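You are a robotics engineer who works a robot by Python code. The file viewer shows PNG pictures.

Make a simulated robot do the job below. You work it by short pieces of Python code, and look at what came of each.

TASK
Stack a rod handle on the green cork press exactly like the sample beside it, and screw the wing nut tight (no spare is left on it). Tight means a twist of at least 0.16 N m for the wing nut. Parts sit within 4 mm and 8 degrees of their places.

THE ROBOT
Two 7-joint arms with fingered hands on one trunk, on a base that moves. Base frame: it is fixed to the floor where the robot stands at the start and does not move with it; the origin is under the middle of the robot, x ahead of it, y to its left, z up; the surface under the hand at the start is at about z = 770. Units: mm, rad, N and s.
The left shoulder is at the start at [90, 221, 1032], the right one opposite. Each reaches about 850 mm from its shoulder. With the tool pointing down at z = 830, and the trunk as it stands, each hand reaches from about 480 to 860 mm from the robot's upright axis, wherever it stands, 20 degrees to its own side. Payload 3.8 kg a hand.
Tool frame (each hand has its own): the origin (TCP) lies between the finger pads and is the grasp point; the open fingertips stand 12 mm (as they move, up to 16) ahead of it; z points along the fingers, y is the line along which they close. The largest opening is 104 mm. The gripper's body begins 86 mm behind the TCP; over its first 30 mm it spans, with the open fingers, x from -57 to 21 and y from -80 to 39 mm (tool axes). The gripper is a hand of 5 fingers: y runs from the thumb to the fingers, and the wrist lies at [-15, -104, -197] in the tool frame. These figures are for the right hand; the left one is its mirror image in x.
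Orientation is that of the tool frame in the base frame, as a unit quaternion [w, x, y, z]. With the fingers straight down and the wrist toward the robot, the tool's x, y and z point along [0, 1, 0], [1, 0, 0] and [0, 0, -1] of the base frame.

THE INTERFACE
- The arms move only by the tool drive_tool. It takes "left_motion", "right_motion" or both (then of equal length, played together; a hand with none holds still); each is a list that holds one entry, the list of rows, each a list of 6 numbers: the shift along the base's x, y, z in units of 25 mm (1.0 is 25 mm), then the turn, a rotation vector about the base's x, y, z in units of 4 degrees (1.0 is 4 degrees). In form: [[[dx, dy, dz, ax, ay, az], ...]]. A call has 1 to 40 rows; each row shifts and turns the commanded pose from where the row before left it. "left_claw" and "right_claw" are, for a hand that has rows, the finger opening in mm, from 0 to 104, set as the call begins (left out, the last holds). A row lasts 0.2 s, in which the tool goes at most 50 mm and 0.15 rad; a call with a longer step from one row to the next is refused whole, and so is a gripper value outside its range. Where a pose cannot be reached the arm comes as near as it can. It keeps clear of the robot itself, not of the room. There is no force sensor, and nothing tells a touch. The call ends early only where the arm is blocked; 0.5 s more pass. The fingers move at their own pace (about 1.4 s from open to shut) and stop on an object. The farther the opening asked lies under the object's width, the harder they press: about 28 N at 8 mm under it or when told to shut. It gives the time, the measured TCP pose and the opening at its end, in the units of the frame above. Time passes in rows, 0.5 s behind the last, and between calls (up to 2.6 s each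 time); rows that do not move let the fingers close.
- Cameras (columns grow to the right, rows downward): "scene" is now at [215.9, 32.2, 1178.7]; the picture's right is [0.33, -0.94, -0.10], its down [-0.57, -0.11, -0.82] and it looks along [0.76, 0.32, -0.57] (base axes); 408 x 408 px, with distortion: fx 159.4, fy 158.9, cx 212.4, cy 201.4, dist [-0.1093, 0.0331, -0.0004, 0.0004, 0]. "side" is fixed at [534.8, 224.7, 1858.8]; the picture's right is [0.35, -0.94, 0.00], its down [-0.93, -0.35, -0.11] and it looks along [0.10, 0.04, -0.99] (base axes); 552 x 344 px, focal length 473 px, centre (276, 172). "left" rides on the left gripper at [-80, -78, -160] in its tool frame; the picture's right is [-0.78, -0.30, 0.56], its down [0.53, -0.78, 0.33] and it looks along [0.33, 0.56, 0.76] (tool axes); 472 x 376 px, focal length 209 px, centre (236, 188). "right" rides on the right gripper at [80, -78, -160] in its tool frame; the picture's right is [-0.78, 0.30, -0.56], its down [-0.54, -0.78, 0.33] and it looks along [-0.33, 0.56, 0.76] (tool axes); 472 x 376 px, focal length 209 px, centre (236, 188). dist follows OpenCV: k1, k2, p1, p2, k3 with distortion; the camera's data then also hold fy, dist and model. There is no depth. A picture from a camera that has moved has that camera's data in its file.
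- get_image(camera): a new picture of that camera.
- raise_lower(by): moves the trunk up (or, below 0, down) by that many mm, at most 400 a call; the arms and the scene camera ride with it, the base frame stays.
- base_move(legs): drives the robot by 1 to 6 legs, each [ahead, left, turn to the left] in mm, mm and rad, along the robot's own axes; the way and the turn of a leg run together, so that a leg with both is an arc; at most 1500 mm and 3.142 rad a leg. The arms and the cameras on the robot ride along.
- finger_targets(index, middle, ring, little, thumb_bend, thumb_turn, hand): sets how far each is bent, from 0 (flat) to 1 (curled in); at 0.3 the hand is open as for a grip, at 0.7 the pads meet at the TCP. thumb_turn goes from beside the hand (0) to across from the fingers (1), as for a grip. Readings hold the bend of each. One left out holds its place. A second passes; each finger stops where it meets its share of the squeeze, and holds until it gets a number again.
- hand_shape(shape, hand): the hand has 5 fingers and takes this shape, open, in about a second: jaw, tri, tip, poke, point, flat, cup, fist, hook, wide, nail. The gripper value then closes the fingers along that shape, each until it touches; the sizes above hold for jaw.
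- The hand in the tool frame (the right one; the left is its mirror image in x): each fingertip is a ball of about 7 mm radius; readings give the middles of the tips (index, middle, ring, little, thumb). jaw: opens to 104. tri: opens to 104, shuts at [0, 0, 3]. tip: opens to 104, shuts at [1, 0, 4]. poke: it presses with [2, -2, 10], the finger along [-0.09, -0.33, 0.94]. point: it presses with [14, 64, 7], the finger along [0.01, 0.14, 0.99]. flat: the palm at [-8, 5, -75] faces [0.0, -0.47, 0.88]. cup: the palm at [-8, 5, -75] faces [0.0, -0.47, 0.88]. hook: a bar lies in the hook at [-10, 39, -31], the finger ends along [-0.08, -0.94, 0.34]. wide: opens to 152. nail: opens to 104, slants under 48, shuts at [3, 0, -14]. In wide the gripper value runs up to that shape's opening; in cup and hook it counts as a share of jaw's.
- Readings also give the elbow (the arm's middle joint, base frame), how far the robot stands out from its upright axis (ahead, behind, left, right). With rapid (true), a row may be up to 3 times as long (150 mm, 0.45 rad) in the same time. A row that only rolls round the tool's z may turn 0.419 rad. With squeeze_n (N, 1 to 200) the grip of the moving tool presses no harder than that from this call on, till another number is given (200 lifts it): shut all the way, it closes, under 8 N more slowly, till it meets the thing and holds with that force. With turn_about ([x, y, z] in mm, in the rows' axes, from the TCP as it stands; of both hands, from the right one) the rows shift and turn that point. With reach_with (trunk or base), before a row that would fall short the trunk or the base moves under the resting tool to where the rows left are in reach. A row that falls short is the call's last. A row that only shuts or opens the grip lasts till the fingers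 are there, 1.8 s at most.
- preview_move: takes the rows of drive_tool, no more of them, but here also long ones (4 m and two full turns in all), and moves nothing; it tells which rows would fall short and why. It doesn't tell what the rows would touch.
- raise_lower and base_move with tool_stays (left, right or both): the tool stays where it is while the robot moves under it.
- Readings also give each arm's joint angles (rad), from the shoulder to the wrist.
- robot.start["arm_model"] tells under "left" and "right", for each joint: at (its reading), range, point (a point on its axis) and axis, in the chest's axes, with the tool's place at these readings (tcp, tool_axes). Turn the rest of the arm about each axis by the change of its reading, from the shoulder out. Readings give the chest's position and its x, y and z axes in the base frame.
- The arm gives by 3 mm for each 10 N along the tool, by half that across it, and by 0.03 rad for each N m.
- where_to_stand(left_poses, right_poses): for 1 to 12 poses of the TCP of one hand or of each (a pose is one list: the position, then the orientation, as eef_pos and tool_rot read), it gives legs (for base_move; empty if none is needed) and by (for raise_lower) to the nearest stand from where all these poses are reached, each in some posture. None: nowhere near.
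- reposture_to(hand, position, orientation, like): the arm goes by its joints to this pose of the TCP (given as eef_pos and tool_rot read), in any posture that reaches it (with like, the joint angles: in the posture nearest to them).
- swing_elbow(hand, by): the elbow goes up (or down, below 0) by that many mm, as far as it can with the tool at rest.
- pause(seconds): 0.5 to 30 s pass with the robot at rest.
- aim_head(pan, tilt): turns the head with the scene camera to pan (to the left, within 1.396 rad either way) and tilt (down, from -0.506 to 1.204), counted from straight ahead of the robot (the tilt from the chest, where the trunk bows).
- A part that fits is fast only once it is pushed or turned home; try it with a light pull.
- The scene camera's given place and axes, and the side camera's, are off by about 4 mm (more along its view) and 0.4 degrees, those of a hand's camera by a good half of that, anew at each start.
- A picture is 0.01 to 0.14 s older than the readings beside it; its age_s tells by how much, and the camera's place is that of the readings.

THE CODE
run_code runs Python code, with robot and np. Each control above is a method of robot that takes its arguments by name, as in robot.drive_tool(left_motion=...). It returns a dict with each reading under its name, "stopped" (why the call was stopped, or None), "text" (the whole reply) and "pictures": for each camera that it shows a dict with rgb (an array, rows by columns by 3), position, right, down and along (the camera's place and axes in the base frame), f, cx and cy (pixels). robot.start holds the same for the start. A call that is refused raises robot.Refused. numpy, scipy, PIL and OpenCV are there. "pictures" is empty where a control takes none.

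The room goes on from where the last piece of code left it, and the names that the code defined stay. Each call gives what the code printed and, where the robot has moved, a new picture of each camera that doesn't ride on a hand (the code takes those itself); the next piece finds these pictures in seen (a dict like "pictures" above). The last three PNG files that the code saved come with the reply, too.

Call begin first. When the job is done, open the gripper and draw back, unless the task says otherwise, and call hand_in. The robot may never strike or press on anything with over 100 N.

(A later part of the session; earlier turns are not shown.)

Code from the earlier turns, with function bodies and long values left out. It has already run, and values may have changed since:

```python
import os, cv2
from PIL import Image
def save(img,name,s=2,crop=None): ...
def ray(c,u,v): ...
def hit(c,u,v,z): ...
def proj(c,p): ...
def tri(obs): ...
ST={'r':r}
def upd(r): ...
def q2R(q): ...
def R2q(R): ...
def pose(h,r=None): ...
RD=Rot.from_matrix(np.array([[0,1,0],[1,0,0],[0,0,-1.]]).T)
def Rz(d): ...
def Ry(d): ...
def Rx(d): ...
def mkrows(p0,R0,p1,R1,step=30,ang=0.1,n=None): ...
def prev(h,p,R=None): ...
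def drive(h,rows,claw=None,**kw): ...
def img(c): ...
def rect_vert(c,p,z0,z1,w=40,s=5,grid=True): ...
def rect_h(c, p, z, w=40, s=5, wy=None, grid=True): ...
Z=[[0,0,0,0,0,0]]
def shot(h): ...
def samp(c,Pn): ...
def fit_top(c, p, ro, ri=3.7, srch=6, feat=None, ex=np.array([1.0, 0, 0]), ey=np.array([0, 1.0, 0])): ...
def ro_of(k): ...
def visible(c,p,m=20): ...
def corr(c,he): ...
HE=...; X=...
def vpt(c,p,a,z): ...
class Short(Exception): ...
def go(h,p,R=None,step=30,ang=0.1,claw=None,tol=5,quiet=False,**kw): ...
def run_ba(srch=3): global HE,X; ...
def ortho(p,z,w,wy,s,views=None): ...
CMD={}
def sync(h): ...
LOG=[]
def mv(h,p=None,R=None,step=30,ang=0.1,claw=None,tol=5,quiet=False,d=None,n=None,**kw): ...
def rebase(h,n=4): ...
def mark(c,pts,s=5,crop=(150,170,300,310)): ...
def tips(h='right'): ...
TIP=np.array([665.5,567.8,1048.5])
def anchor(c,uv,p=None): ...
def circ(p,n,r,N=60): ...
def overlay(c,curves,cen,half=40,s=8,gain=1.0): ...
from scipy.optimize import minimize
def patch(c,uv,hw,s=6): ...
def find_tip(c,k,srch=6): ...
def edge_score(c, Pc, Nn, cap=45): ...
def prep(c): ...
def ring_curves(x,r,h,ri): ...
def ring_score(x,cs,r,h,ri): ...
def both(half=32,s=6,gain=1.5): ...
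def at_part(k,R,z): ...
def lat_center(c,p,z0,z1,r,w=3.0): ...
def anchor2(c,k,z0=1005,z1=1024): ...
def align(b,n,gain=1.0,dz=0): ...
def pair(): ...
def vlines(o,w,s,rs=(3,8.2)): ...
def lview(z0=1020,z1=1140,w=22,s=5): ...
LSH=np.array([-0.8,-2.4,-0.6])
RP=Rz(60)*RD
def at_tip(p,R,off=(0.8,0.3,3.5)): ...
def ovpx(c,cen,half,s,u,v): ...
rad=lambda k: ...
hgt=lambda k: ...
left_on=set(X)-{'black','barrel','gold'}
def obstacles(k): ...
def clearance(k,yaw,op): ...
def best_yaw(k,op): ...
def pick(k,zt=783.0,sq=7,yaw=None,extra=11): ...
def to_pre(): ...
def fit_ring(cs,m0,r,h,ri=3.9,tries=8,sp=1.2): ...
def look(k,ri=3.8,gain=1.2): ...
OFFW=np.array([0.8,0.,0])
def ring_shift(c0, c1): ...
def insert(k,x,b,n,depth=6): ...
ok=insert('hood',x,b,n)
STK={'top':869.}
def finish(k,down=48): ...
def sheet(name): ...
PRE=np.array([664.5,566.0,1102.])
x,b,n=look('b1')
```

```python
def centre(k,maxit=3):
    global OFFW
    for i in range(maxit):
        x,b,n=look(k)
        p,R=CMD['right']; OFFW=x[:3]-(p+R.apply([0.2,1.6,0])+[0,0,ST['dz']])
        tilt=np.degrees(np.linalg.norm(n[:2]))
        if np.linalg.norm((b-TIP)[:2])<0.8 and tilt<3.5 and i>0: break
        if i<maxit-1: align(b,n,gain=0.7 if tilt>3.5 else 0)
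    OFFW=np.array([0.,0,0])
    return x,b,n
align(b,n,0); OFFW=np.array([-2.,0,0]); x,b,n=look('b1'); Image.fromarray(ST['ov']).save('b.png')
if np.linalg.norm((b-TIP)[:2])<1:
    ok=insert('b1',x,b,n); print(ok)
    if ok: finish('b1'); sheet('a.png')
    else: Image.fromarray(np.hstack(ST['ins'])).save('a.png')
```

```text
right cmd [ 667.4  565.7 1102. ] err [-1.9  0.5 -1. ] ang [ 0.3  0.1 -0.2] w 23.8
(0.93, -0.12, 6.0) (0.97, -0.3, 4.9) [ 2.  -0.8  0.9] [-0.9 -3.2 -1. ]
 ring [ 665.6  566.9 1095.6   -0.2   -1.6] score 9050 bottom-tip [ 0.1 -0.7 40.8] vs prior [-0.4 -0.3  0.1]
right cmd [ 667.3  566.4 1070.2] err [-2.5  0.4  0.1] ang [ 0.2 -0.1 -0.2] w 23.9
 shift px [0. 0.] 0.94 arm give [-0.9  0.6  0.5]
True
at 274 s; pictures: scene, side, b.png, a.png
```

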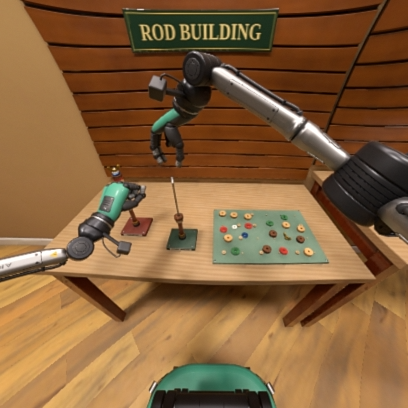

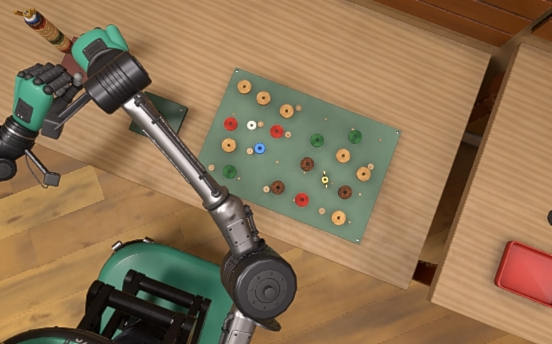

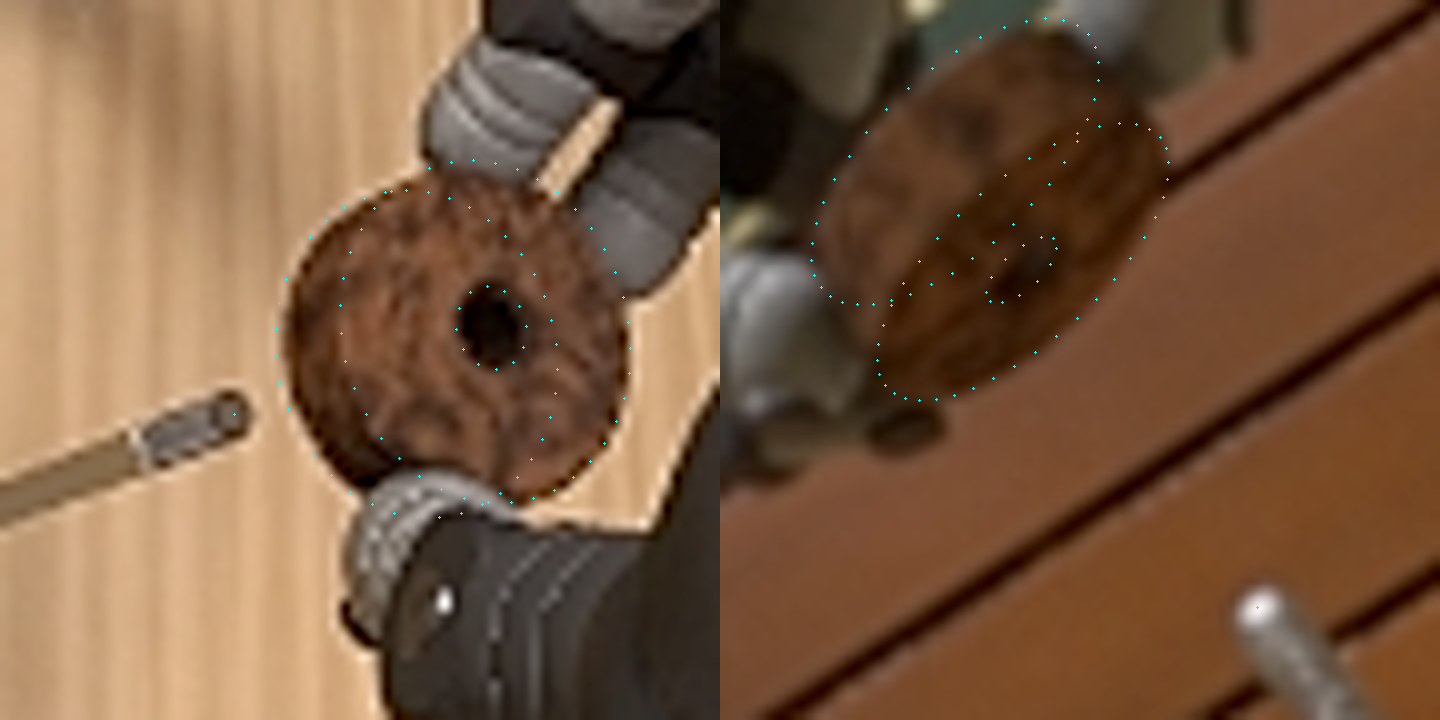

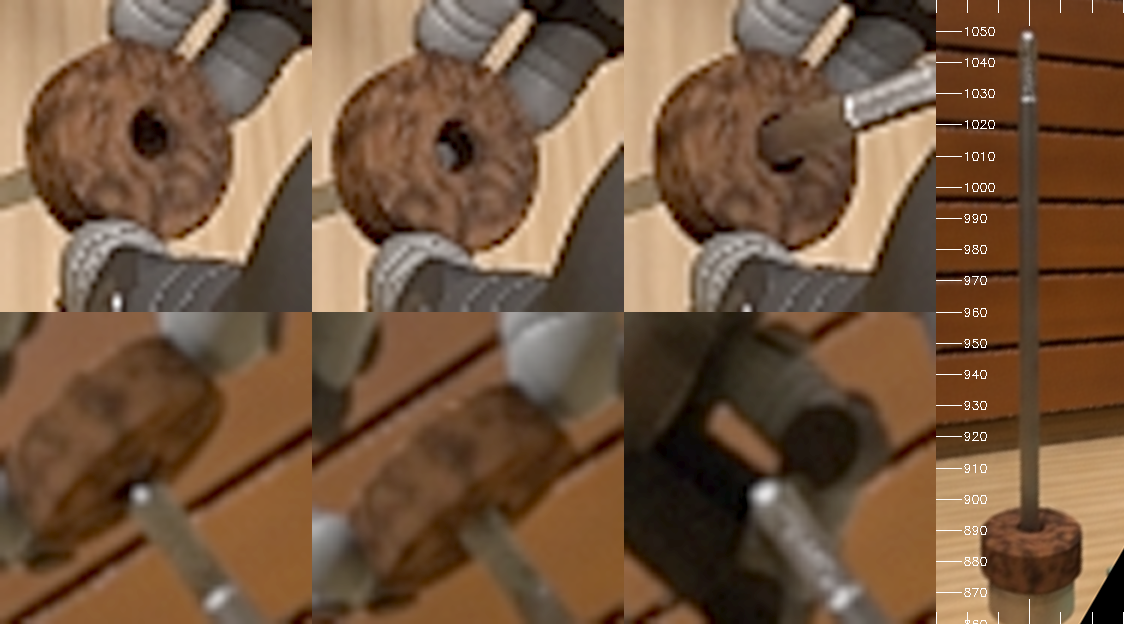

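```python
OFFW=np.array([-1.,0,0]); PRE=np.array([666,566.2,1100.])
mv('right',[650,430,1090],Rz(45)*RD,quiet=True)
pick('r3',zt=781.0,sq=6)
Image.fromarray(ST['pk']).save('a.png')
```

```text
r3 yaw 15 clear 13.3
bias [-0.9  0.8 -1.2] last [ 1.3 -0.3  1.3] w 17.7 tips [[8.9, 13.8, 3.8], [-8.9, 14.6, 2.7], [0.2, -18.5, 2.6]]
Traceback (most recent call last):
  File "code49", line 4, in <module>
    pick('r3',zt=781.0,sq=6)
    ~~~~^^^^^^^^^^^^^^^^^^^^
  File "code44", line 28, in pick
    if abs(w-(2*rad(k)-3))>4.5: Image.fromarray(ST['pk']).save('a.png'); raise Short('grip width %.1f'%w)
                                                                         ^^^^^^^^^^^^^^^^^^^^^^^^^^^^^^^^
Short: grip width 18.7
at 286 s; pictures: scene, side, a.png
```

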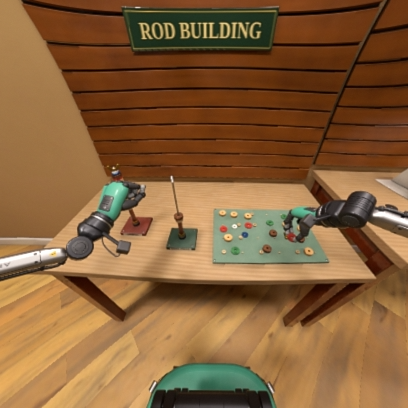

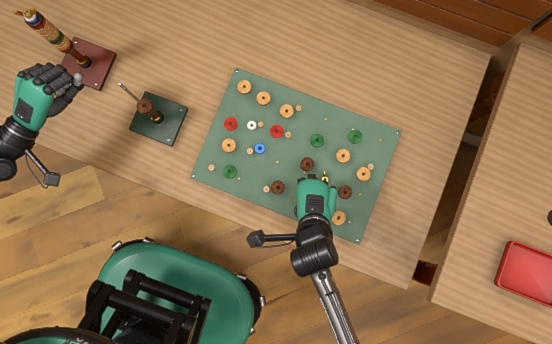

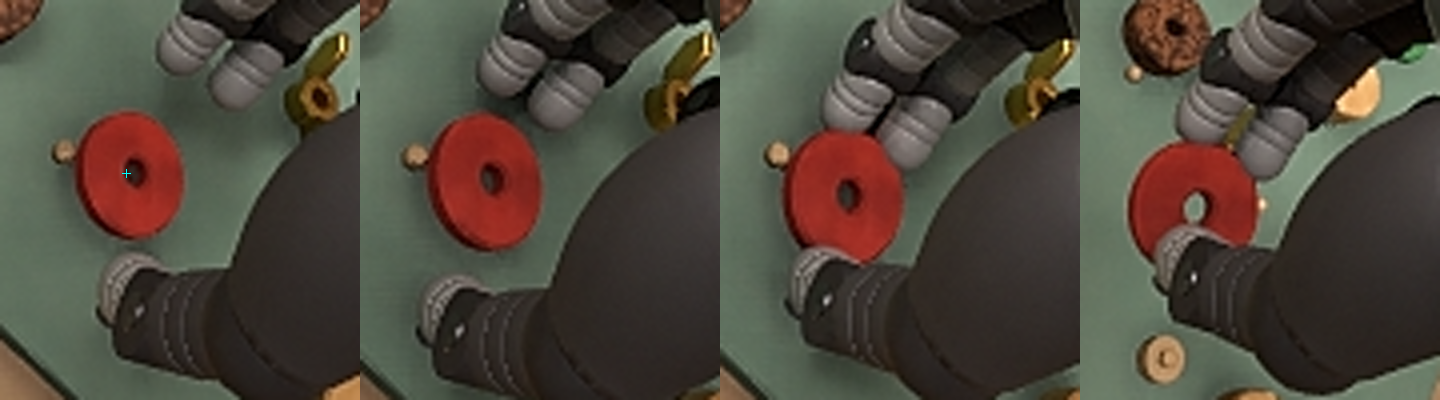

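```python
ca=img('right')
mv('right',[622,176,800],step=14)
cb=img('right')
mv('right',[622,176,789],step=4)
cc=img('right')
drive('right',Z,44)
mv('right',d=[0,0,30],step=10)
cd=corr(shot('right'),HE)
Image.fromarray(np.hstack([mark(x,[],4,(185,185,275,285)) for x in (ca,cb,cc,cd)])).save('a.png')
```

```text
right cmd [622. 176. 800.] err [-1.9  1.2 -1.3] ang [-0.2 -0.  -0.3] w 17.1
right cmd [622. 176. 789.] err [-0.8 -0.2 -1.7] ang [-0.2 -0.  -0.3] w 16.5
right cmd [622. 176. 819.] err [-1.9  0.6  0.2] ang [-0.2 -0.1 -0.3] w 44.4
at 291 s; pictures: scene, side, a.png
```

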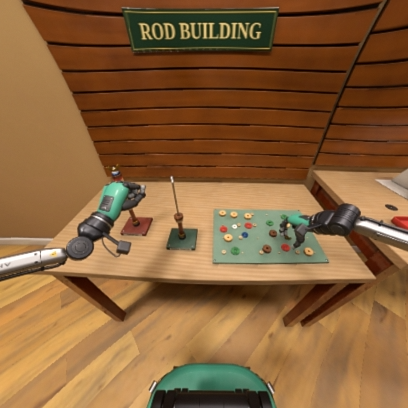

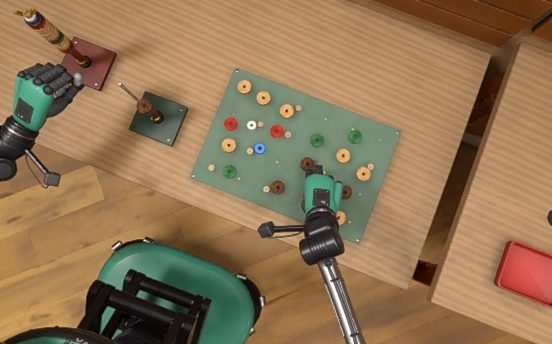

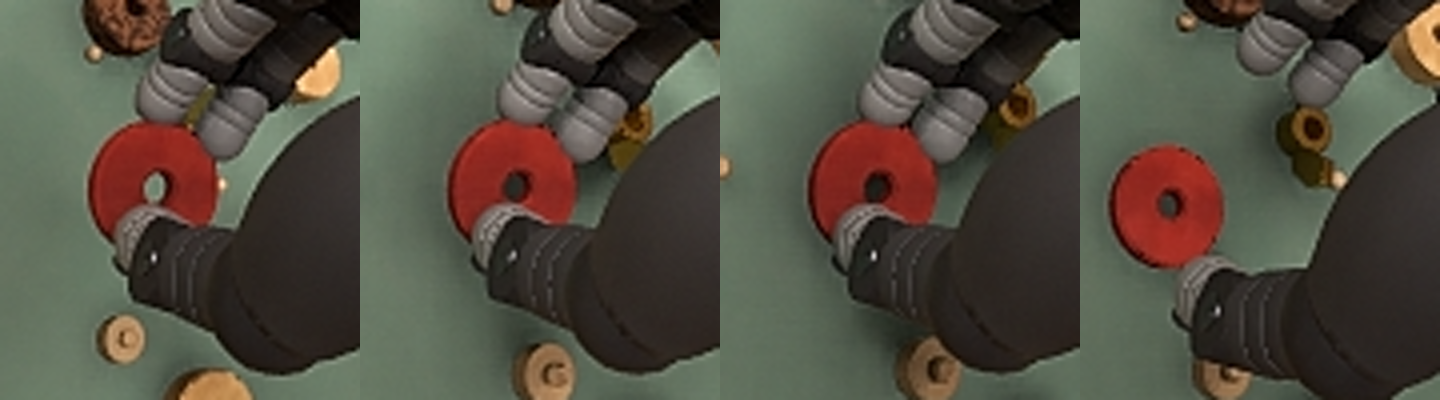

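```python
red=lambda a:a[...,0]-a[...,1]
def relocate(k,c,guess,z,feat=None,srch=6):
    p,s=fit_top(c,[guess[0],guess[1],z],rad(k),srch=srch,feat=feat); return p,s
g=hit(cd,185+(1170-1080)/4,185+205/4,776.5); print(g)
p,s=relocate('r3',cd,g,775.5,red,2); print(p,s)
X['r3']=np.array([g[0],g[1],776.5]); left_on.add('r3')
print([(y,int(clearance('r3',y,43))) for y in range(-60,76,15)])
```

```text
[616.28780318 176.14343945 776.5       ]
[616.88780318 175.84343945 775.5       ] 84.82166
[(-60, -6), (-45, -7), (-30, -7), (-15, -7), (0, -7), (15, -3), (30, 3), (45, 0), (60, -3), (75, 0)]
at 291 s; pictures: none, as the robot has not moved
```

```python
R=Rz(30)*RD; k='r3'
e=np.mean([l[1] for l in LOG[-4:]],0); print(e)
mv('right',at_part(k,R,810)-e,R,claw=42,step=10)
mv('right',at_part(k,R,787)-e,R,step=6)
cref=corr(shot('right'),HE)
for z in (787,785,783,782,781,780,779,778,777):
    mv('right',at_part(k,R,z)-e,R,quiet=True)
    c=corr(shot('right'),HE); cr=dict(cref); cr['rgb']=c['rgb']
    p,s=fit_top(cr,np.r_[X[k][:2],776.5]+[*(ST.get('dl',[0,0])),0] if False else p if z<787 else np.r_[X[k][:2],776.5],16,srch=2,feat=red)
    ft=np.array(ST['r']['right_fingertips'])
    print(z,'tcp z',c['tp'][2],'cam z',(c['position'][2]-160.5).round(1),'px',proj(cr,p).round(2),'tips',ft[[0,1,4],1:].ravel())
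mv('right',at_part(k,R,783)-e,R,quiet=True)
```

```text
[-1.43647458  0.42864782 -1.19166667]
right cmd [616.4 174.7 811.2] err [-0.2 -0.  -1.6] ang [-0.5 -0.4 -0.1] w 40.4
right cmd [616.4 174.7 788.2] err [-0.7  0.1 -1.9] ang [-0.4 -0.2 -0.2] w 40.4
787 tcp z 786.6 cam z 786.3 px [225.4  226.57] tips [ 28.1   3.7  28.1   5.  -29.2   3. ]
785 tcp z 784.3 cam z 783.3 px [226.4  226.18] tips [ 28.1   3.7  28.1   5.  -29.2   3. ]
783 tcp z 782.7 cam z 782.5 px [227.13 225.86] tips [ 28.1   3.7  28.1   5.  -29.2   3. ]
782 tcp z 782.3 cam z 781.2 px [227.9  225.64] tips [ 28.1   3.7  28.1   5.  -29.2   3. ]
781 tcp z 782.3 cam z 781.2 px [227.82 225.83] tips [ 28.1   3.7  28.1   5.  -29.2   3. ]
780 tcp z 781.4 cam z 781.5 px [228.11 226.13] tips [ 28.1   3.7  28.4   4.5 -29.2   3. ]
779 tcp z 781.3 cam z 781.4 px [227.96 226.38] tips [ 27.4   4.3  28.    4.  -29.2   3. ]
778 tcp z 781.3 cam z 781.2 px [227.96 226.38] tips [ 27.9   3.7  28.    4.  -29.2   3. ]
777 tcp z 781.3 cam z 779.9 px [227.96 226.38] tips [ 27.9   3.7  28.    4.  -31.    3.4]
at 298 s; pictures: scene, side
```

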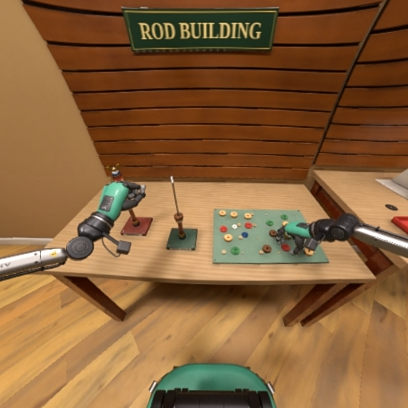

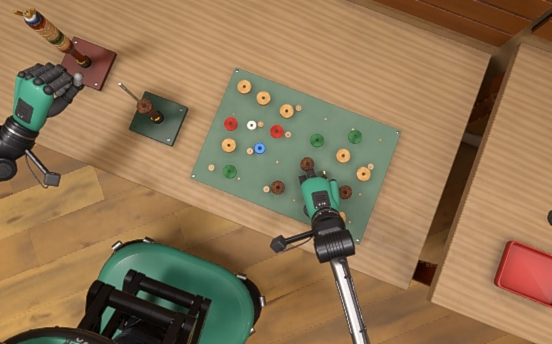

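```python
mv('right',d=[0,0,100],step=20)
mv('right',[650,400,1060],Rz(45)*RD,quiet=True)
mv('right',[640,480,1020],Rz(45)*RD,quiet=True)
RV_=Rz(45)*RD
o=[]
def side(w=75,s=5):
    l=dict(img('left')); l['position']=l['position']+LSH; p,R=CMD['right']
    return rect_vert(l,p,p[2]-22,p[2]+70,w,s)
o.append(side())
upd(robot.hand_shape(shape='nail',hand='right'))
for w in (42,30):
    r=drive('right',Z,w); print(r['right_width'],r['right_fingertips']); o.append(side())
Image.fromarray(np.vstack(o)).save('a.png')
```

```text
right cmd [616.4 174.7 884.2] err [-0.7  1.  -0.6] ang [-0.2 -0.  -0.3] w 43.1
42.1 [[0.6, 28.1, -14.1], [-9.1, -3.0, -47.1], [-25.4, -6.9, -56.0], [-36.1, -8.7, -62.5], [1.2, -28.9, -13.7]]
30.7 [[2.3, 22.2, -13.9], [-8.6, -3.8, -47.0], [-25.4, -6.9, -56.0], [-37.4, -8.2, -61.8], [0.9, -23.4, -14.9]]
at 307 s; pictures: scene, side, a.png
```

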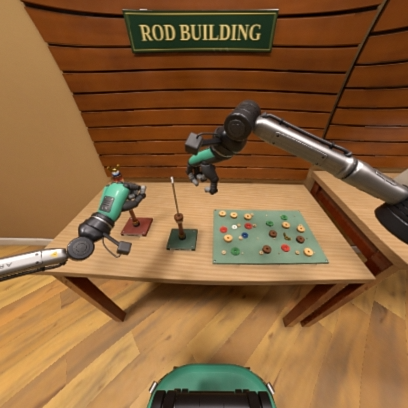

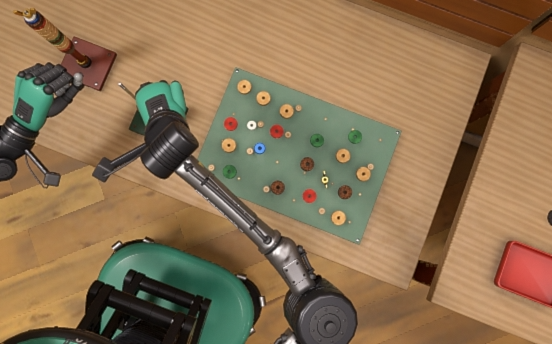

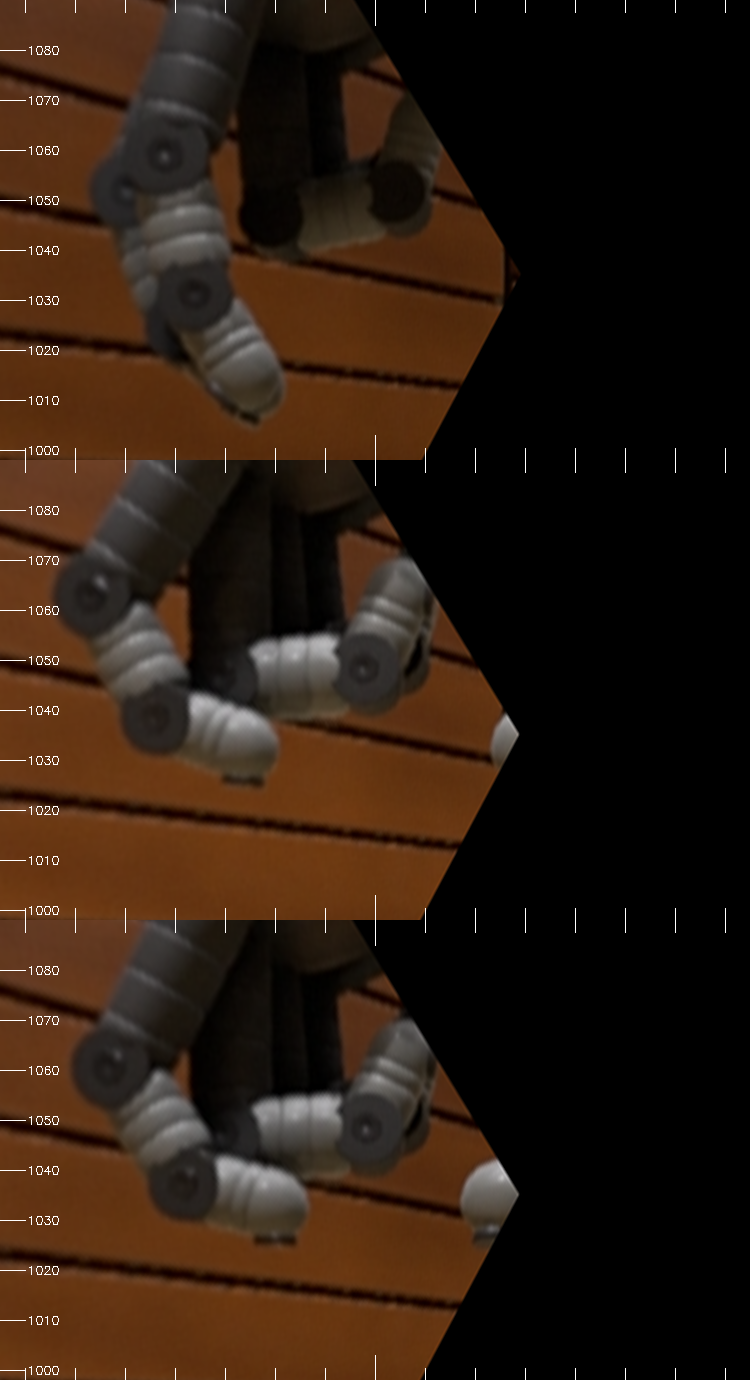

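```python
upd(robot.hand_shape(shape='tri',hand='right'))
k='r3'; R=Rz(30)*Ry(-1.5)*RD
mv('right',[640,380,1000],Rz(35)*RD,claw=42,quiet=True)
mv('right',at_part(k,R,870),R,quiet=True)
mv('right',at_part(k,R,815),R,quiet=True,step=20)
mv('right',at_part(k,R,795),R,quiet=True,step=10)
e=np.mean([l[1] for l in LOG[-3:]],0); print(e,LOG[-1][2])
mv('right',at_part(k,R,780.3)-e,R,step=4)
ca=corr(shot('right'),HE)
r=drive('right',Z,0,squeeze_n=4); r=drive('right',Z*3); print(r['right_width'],r['right_fingertips'])
cb=corr(shot('right'),HE)
r=mv('right',d=[0,0,10],step=3); print(r['right_fingertips'])
cc=corr(shot('right'),HE)
r=upd(robot.pause(seconds=4)); print(r['right_fingertips'])
cd=corr(shot('right'),HE)
Image.fromarray(np.hstack([mark(x,[],5,(198,195,268,270)) for x in (ca,cb,cc,cd)])).save('a.png')
```

```text
[-0.73597069  0.09615815  0.17521645] [-0.21312504 -0.06591147 -0.26004919]
right cmd [615.7 175.1 780.1] err [-1.   1.3  3.2] ang [-0.2  0.  -0.3] w 42.9
22.0 [[8.6, 15.4, 3.2], [-8.8, 13.4, 3.8], [-25.0, -6.3, -61.4], [-36.2, -7.1, -67.0], [0.0, -24.9, 2.9]]
right cmd [615.7 175.1 790.1] err [-0.5 -0.5 -0.6] ang [-0.2 -0.1 -0.4] w 15.1
[[8.2, 12.1, 4.4], [-9.2, 9.9, 3.4], [-25.6, -6.5, -60.9], [-35.8, -7.2, -66.5], [0.4, -17.2, 2.2]]
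[[8.7, 0.8, 4.4], [-9.2, 2.6, 3.8], [-25.1, -7.3, -57.1], [-36.5, -8.0, -63.1], [-0.2, -6.8, 2.9]]
at 323 s; pictures: scene, side, a.png
```

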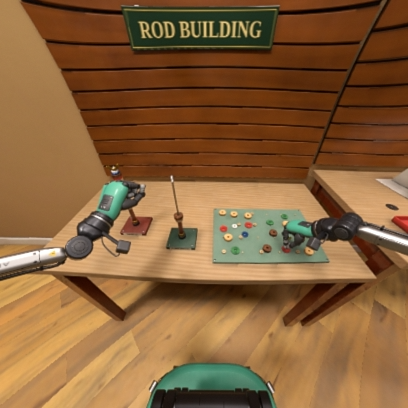

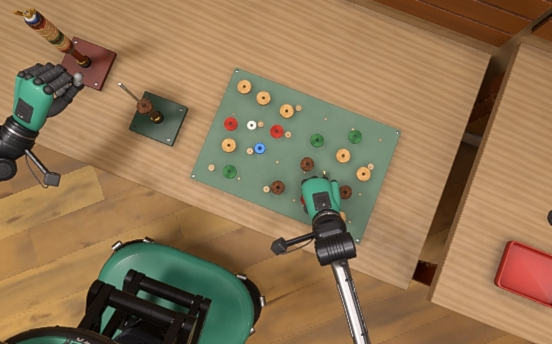

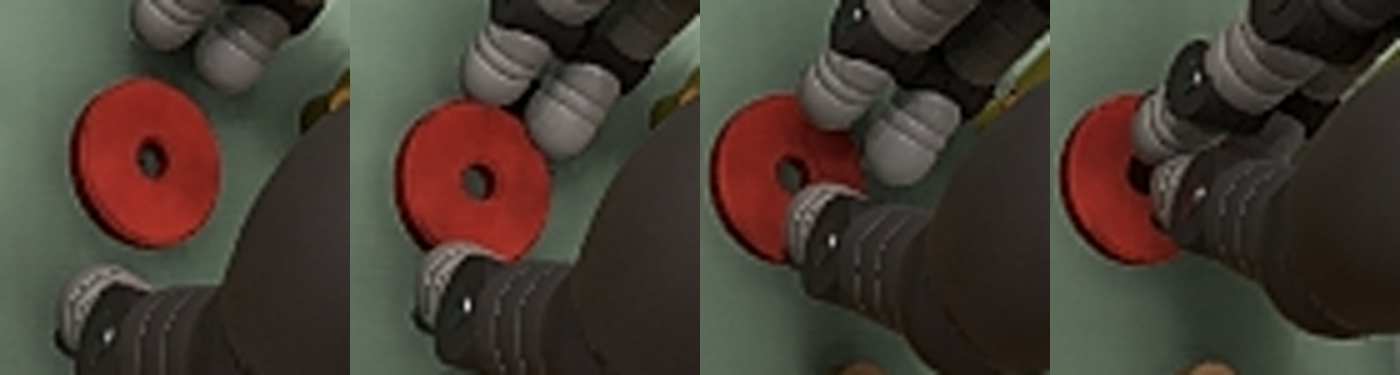

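```python
mv('right',d=[0,0,45],step=10)
upd(robot.hand_shape(shape='nail',hand='right'))
r=drive('right',Z,42)
c=corr(shot('right'),HE)
p,s=fit_top(c,X['r3'],16,srch=7,feat=red); print(p,s); X['r3']=p
Image.fromarray(rect_h(c,X['r3'],776.5,60,6)).save('a.png')
def clear_nail(k,yaw,op):
    R=Rz(yaw)*RD; r=rad(k); p=np.r_[X[k][:2],0]
    ts=np.linspace(r+5,op/2+7+19,10); pts=[(0,s*t,0) for t in ts for s in (1,-1)]
    Pn=p+R.apply(pts); O=np.array(obstacles(k))
    return (np.linalg.norm(Pn[:,None,:2]-O[None,:,:2],axis=2)-O[None,:,2]-7.5).min()
print(list(range(-90,91,10)))
for k in ['r1','r2','r3','g1','g2','g3','blue','white']:
    print(k,[int(clear_nail(k,y,2*rad(k)+10)) for y in range(-90,91,10)])
```

```text
right cmd [615.7 175.1 835.1] err [-0.6 -0.4 -0.2] ang [-0.3 -0.2 -0.4] w 0.0
[608.68780318 177.34343945 776.5       ] 96.637276
[-90, -80, -70, -60, -50, -40, -30, -20, -10, 0, 10, 20, 30, 40, 50, 60, 70, 80, 90]
r1 [-4, -12, -14, -7, 1, 4, 1, -2, -6, -10, -15, -18, -12, -4, 3, 10, 11, 3, -4]
r2 [-13, -11, -7, -2, 1, -3, -9, -10, -17, -16, -8, 0, 7, 7, 3, 0, -4, -10, -13]
r3 [-1, -2, -8, -6, -1, -7, -14, -16, -12, -5, 1, 4, 3, 7, 0, -6, -13, -8, -1]
g1 [-9, -12, -5, 1, 7, 9, 4, 4, 8, 0, -6, -10, -8, -2, 0, -4, -8, -7, -9]
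g2 [1, 6, 9, 7, 5, 3, 1, -2, -8, -10, -5, 0, 1, 3, 5, 5, 0, -1, 1]
g3 [7, 3, 3, 9, 9, 1, -6, -13, -15, -10, -2, -4, -6, -7, -4, -1, 1, 4, 7]
blue [0, -4, -7, -12, -13, -9, -10, -10, -6, 0, 0, -1, -1, -4, -1, 2, -2, 0, 0]
white [-7, -13, -15, -13, -9, -6, -3, 0, 2, 3, 5, 3, -2, -4, -1, 2, 0, -4, -7]
at 330 s; pictures: scene, side, a.png
```

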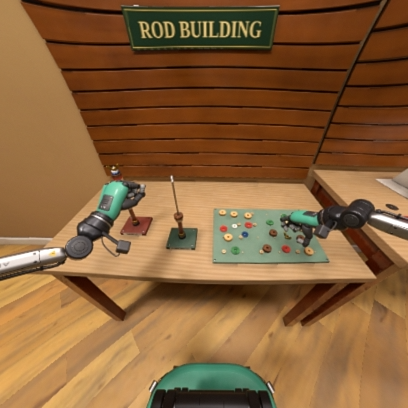

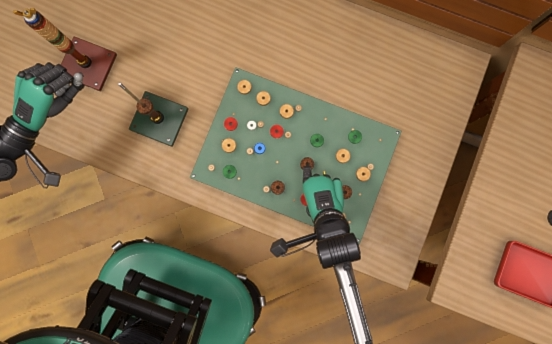

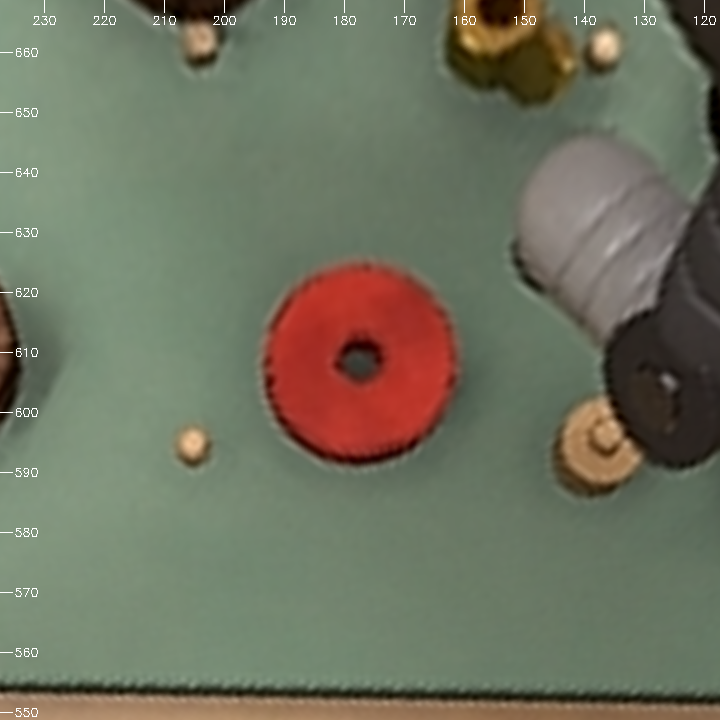

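```python
k='r3'; R=Rz(35)*RD; X[k]=np.array([609.3,177.6,776.5])
def at_nail(k,R,z): return np.r_[X[k][:2],z]-R.apply([1.4,-0.4,0])
mv('right',at_nail(k,R,810),R,quiet=True,step=12)
mv('right',at_nail(k,R,790),R,quiet=True,step=10)
mv('right',at_nail(k,R,778),R,quiet=True,step=6)
e=np.mean([l[1] for l in LOG[-3:]],0); print(e,LOG[-1][2])
mv('right',at_nail(k,R,768)-e,R,step=4)
c0=corr(shot('right'),HE)
Image.fromarray(rect_h(c0,X[k],776.5,45,8)).save('a.png')
print(fit_top(c0,X[k],16,srch=3,feat=red), c0['tp'], [np.round(t,1) for t in tips()])
```

```text
[-0.23066783 -0.34928438 -2.06666667] [ 0.15452748  0.04872233 -0.53842502]
right cmd [610.7 177.  770.1] err [-0.9  0.1 -1.8] ang [ 0.2  0.  -0.5] w 42.5
(array([608.5, 178. , 776.5]), np.float32(78.74248)) [609.8 177.1 768.3] [array([632.7, 194.5, 783.5]), array([612.7, 168.1, 816.5]), array([619.1, 151.8, 825.2]), array([625.5, 141.5, 832. ]), array([586.9, 161.3, 785.4])]
at 333 s; pictures: scene, side, a.png
```

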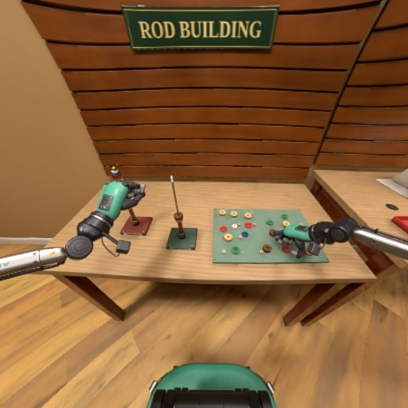

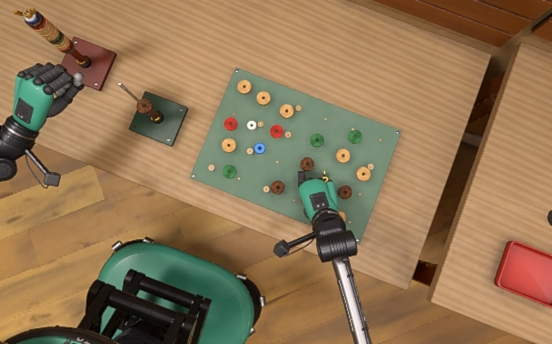

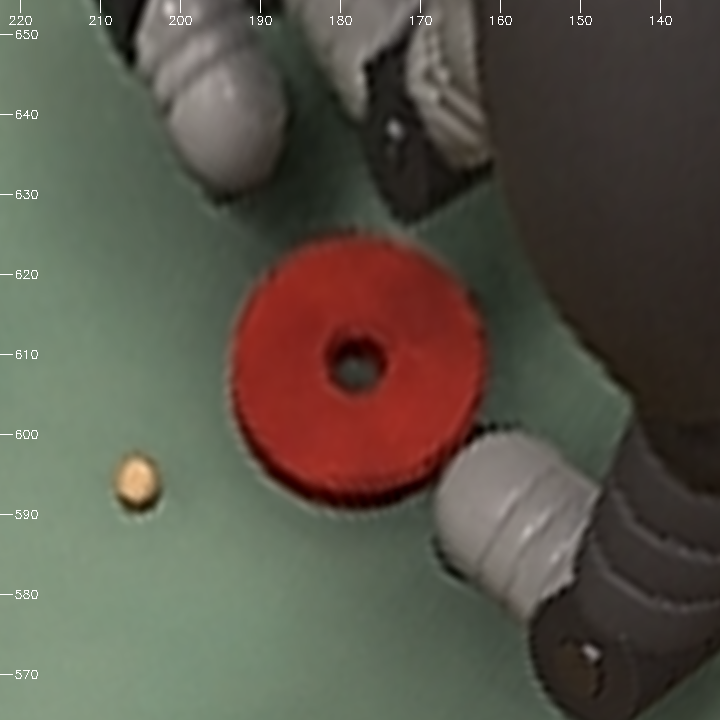

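```python
for dz in (-3,-1,-1):
    r=mv('right',d=[0,0,dz],quiet=True); print(CMD['right'][0][2]+e[2],r['right_eef_pos'])
ca=corr(shot('right'),HE)
r=drive('right',Z,0,squeeze_n=5); print(r['right_width'],r['right_fingertips']); r=drive('right',Z*2); print(r['right_width'],r['right_fingertips'])
cb=corr(shot('right'),HE)
r=mv('right',d=[0,0,16],step=8); print(r['right_fingertips'])
cc=corr(shot('right'),HE)
r=upd(robot.pause(seconds=3)); print(r['right_fingertips'])
cd=corr(shot('right'),HE)
Image.fromarray(np.hstack([mark(x,[],5,(208,190,278,265)) for x in (ca,cb,cc,cd)])).save('a.png')
```

```text
765.0 [610.1, 178.4, 767.2]
764.0 [609.8, 178.2, 764.1]
763.0 [611.1, 178.4, 764.2]
26.9 [[1.5, 19.8, -13.1], [-8.9, -3.5, -52.4], [-24.8, -6.6, -59.5], [-36.1, -8.1, -65.3], [1.7, -21.2, -14.7]]
26.6 [[1.5, 19.8, -13.1], [-9.1, -2.7, -55.8], [-24.7, -5.8, -63.4], [-37.5, -6.8, -69.2], [1.7, -21.2, -14.7]]
right cmd [610.7 177.  781.1] err [-0.3  1.7 -0.9] ang [ 0.1 -0.1 -0.5] w 25.7
[[1.5, 19.8, -13.1], [-9.4, -2.5, -58.0], [-24.7, -5.8, -63.4], [-36.5, -5.5, -69.3], [1.7, -21.2, -14.7]]
[[2.2, 18.6, -14.0], [-9.4, -2.5, -58.0], [-25.0, -5.0, -64.0], [-36.5, -5.5, -69.3], [1.8, -23.1, -15.4]]
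at 341 s; pictures: scene, side, a.png
```

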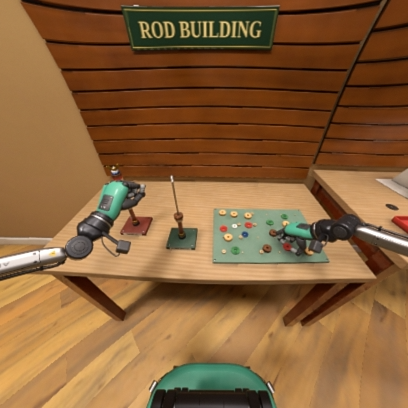

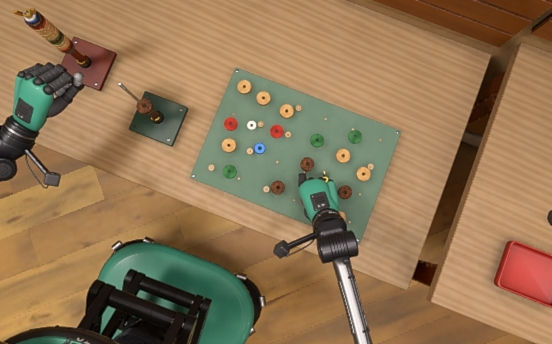

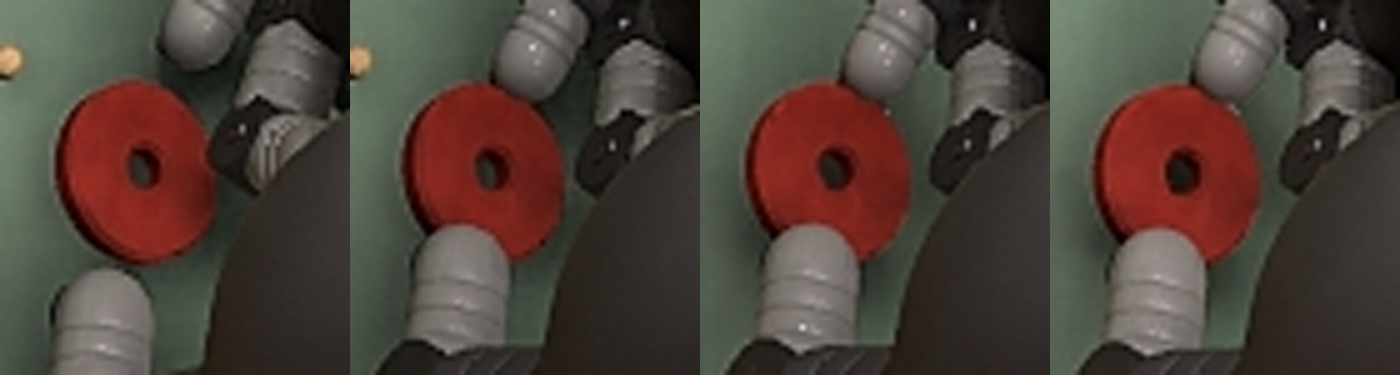

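```python
left_on.discard('r3')
mv('right',d=[0,0,80],step=15,quiet=True)
PREN=np.array([666,568.5,1082.])
def to_pre(P_=None):
    P_=PRE if P_ is None else P_
    mv('right',[650,430,1090],Rz(45)*RD,step=28,quiet=True)
    mv('right',P_+[0,-20,8],RP,step=25,quiet=True)
    mv('right',P_,RP,step=12,quiet=True)
to_pre(PREN); print(ST['r']['right_fingertips'])
def fit_ring(cs,m0,r,h,ri=3.9,tries=8,sp=1.2,t0=(0,0),wt=3):
    for c in cs: prep(c)
    rng=np.random.default_rng(0); best=None
    f=lambda x:-ring_score(x,cs,r,h,ri)+wt*((x[3]-t0[0])**2+(x[4]-t0[1])**2)+15*np.sum((x[:3]-m0)**2)
    for i in range(tries):
        x0=np.r_[m0,t0]+(rng.normal(size=5)*[sp,sp,sp,9/wt**.5,9/wt**.5] if i else 0)
        o=minimize(f,x0,method='Nelder-Mead',options=dict(initial_simplex=x0+np.vstack([np.zeros(5),np.diag([1,1,1,4,4])]),xatol=0.03,fatol=0.5,maxfev=400))
        if best is None or o.fun<best.fun: best=o
    return best.x,-best.fun
def look(k,ri=3.8,gain=1.2,tries=10):
    r,h=rad(k)-0.3,hgt(k)-0.5
    cA,lA=pair(); p,R=CMD['right']
    m0=p+R.apply(ST['mt'])
    x,s=fit_ring([cA,lA],m0,r,h,ri,tries=tries,wt=ST['wt']); n,t,b=ring_curves(x,r,h,ri)
    print(' ring',x.round(1),'score',int(s),'bottom-tip',(b-TIP).round(1),'vs prior',(x[:3]-m0).round(1))
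    ST['mt']=R.inv().apply(x[:3]-p)
    cur=[circ(t,n,r,40),circ(b,n,r,40),circ(t,n,ri,12),circ(b,n,ri,12),TIP]
    mid=(x[:3]+TIP)/2+[0,0,6]
    ST['ov']=np.hstack([overlay(cA,cur[:3]+[TIP],mid,36,10,gain),overlay(lA,cur[:2]+cur[3:],mid,36,10,gain)])
    return x,b,n
ST['mt']=np.array([2.5,-2,-8.]); ST['wt']=1
x,b,n=look('r3',tries=16); Image.fromarray(ST['ov']).save('a.png')
```

```text
[[3.2, 19.6, -12.8], [-9.4, -2.5, -58.0], [-25.0, -5.0, -64.0], [-36.5, -5.5, -69.3], [1.7, -21.5, -13.9]]
(0.95, -0.15, 5.9) (0.97, -0.3, 4.9) [1.9 0.4 1.1] [-0.6 -1.8 -0.2]
 ring [ 665.1  568.4 1089.5   -2.8   -3.4] score 8498 bottom-tip [-0.3  0.8 38. ] vs prior [ 2.3  0.4 -0.5]
at 348 s; pictures: scene, side, a.png
```

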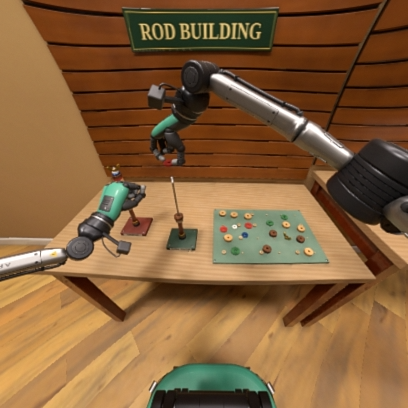

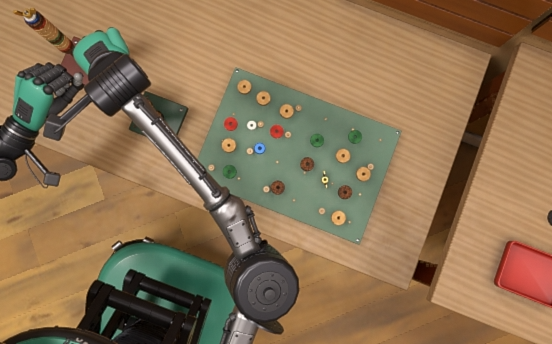

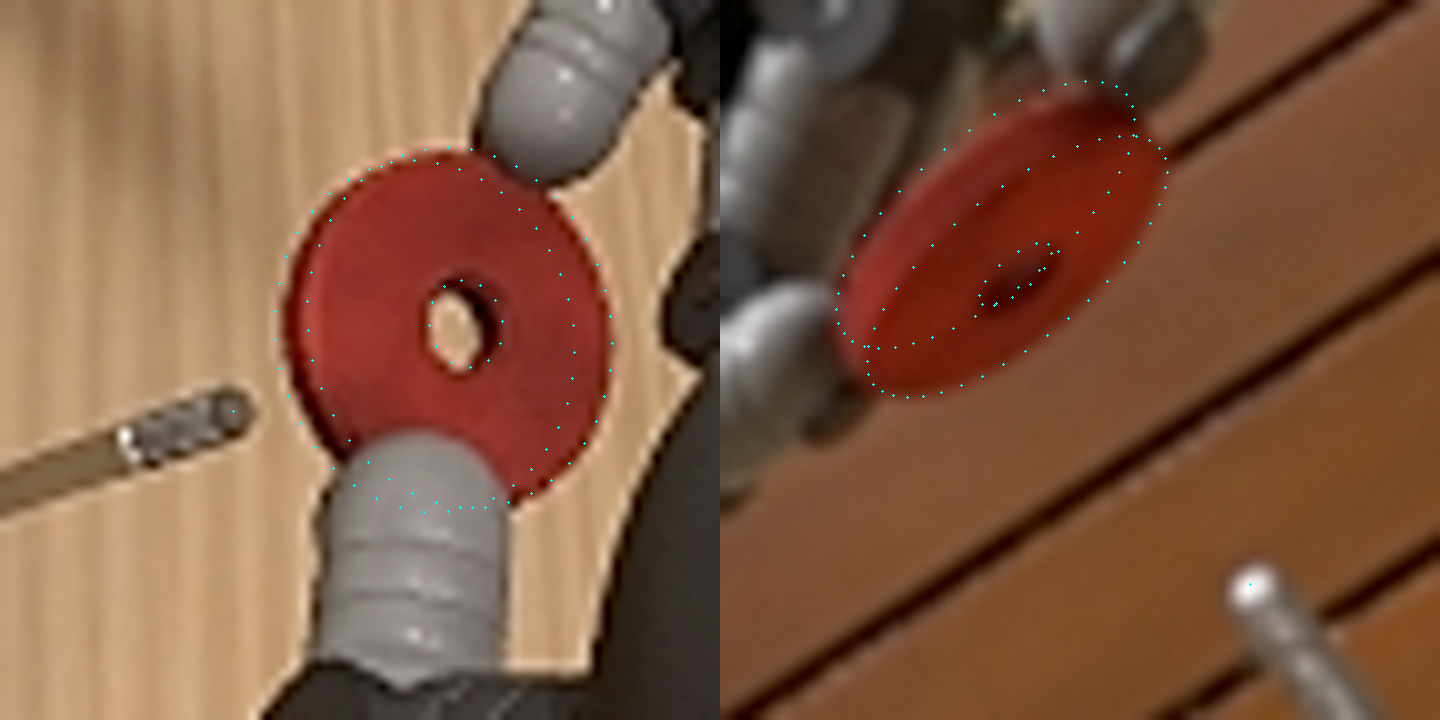

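```python
align(b,n,0.7); x,b,n=look('r3'); Image.fromarray(ST['ov']).save('b.png')
if np.linalg.norm((b-TIP)[:2])<1:
    ok=insert('r3',x,b,n,depth=5); print(ok)
    Image.fromarray(np.hstack(ST['ins'])).save('a.png')
```

```text
right cmd [ 666.1  567.5 1082. ] err [-1.   1.1 -1. ] ang [ 0.  -0.1 -0.4] w 24.6
(0.89, -0.09, 6.0) (0.97, -0.3, 4.9) [ 0.4 -1.   0.1] [-0.7 -2.  -0.2]
 ring [ 665.4  567.7 1088.7   -1.1   -1.4] score 8581 bottom-tip [-0.  -0.1 37.2] vs prior [-0.  -0.1 -0.7]
right cmd [ 666.1  567.5 1053.7] err [-1.5 -1.2 -0.6] ang [ 0.  -0.1 -0.4] w 24.6
 shift px [0. 0.] 0.58 arm give [ 2.   0.3 -0.5]
False
at 352 s; pictures: scene, side, b.png, a.png
```

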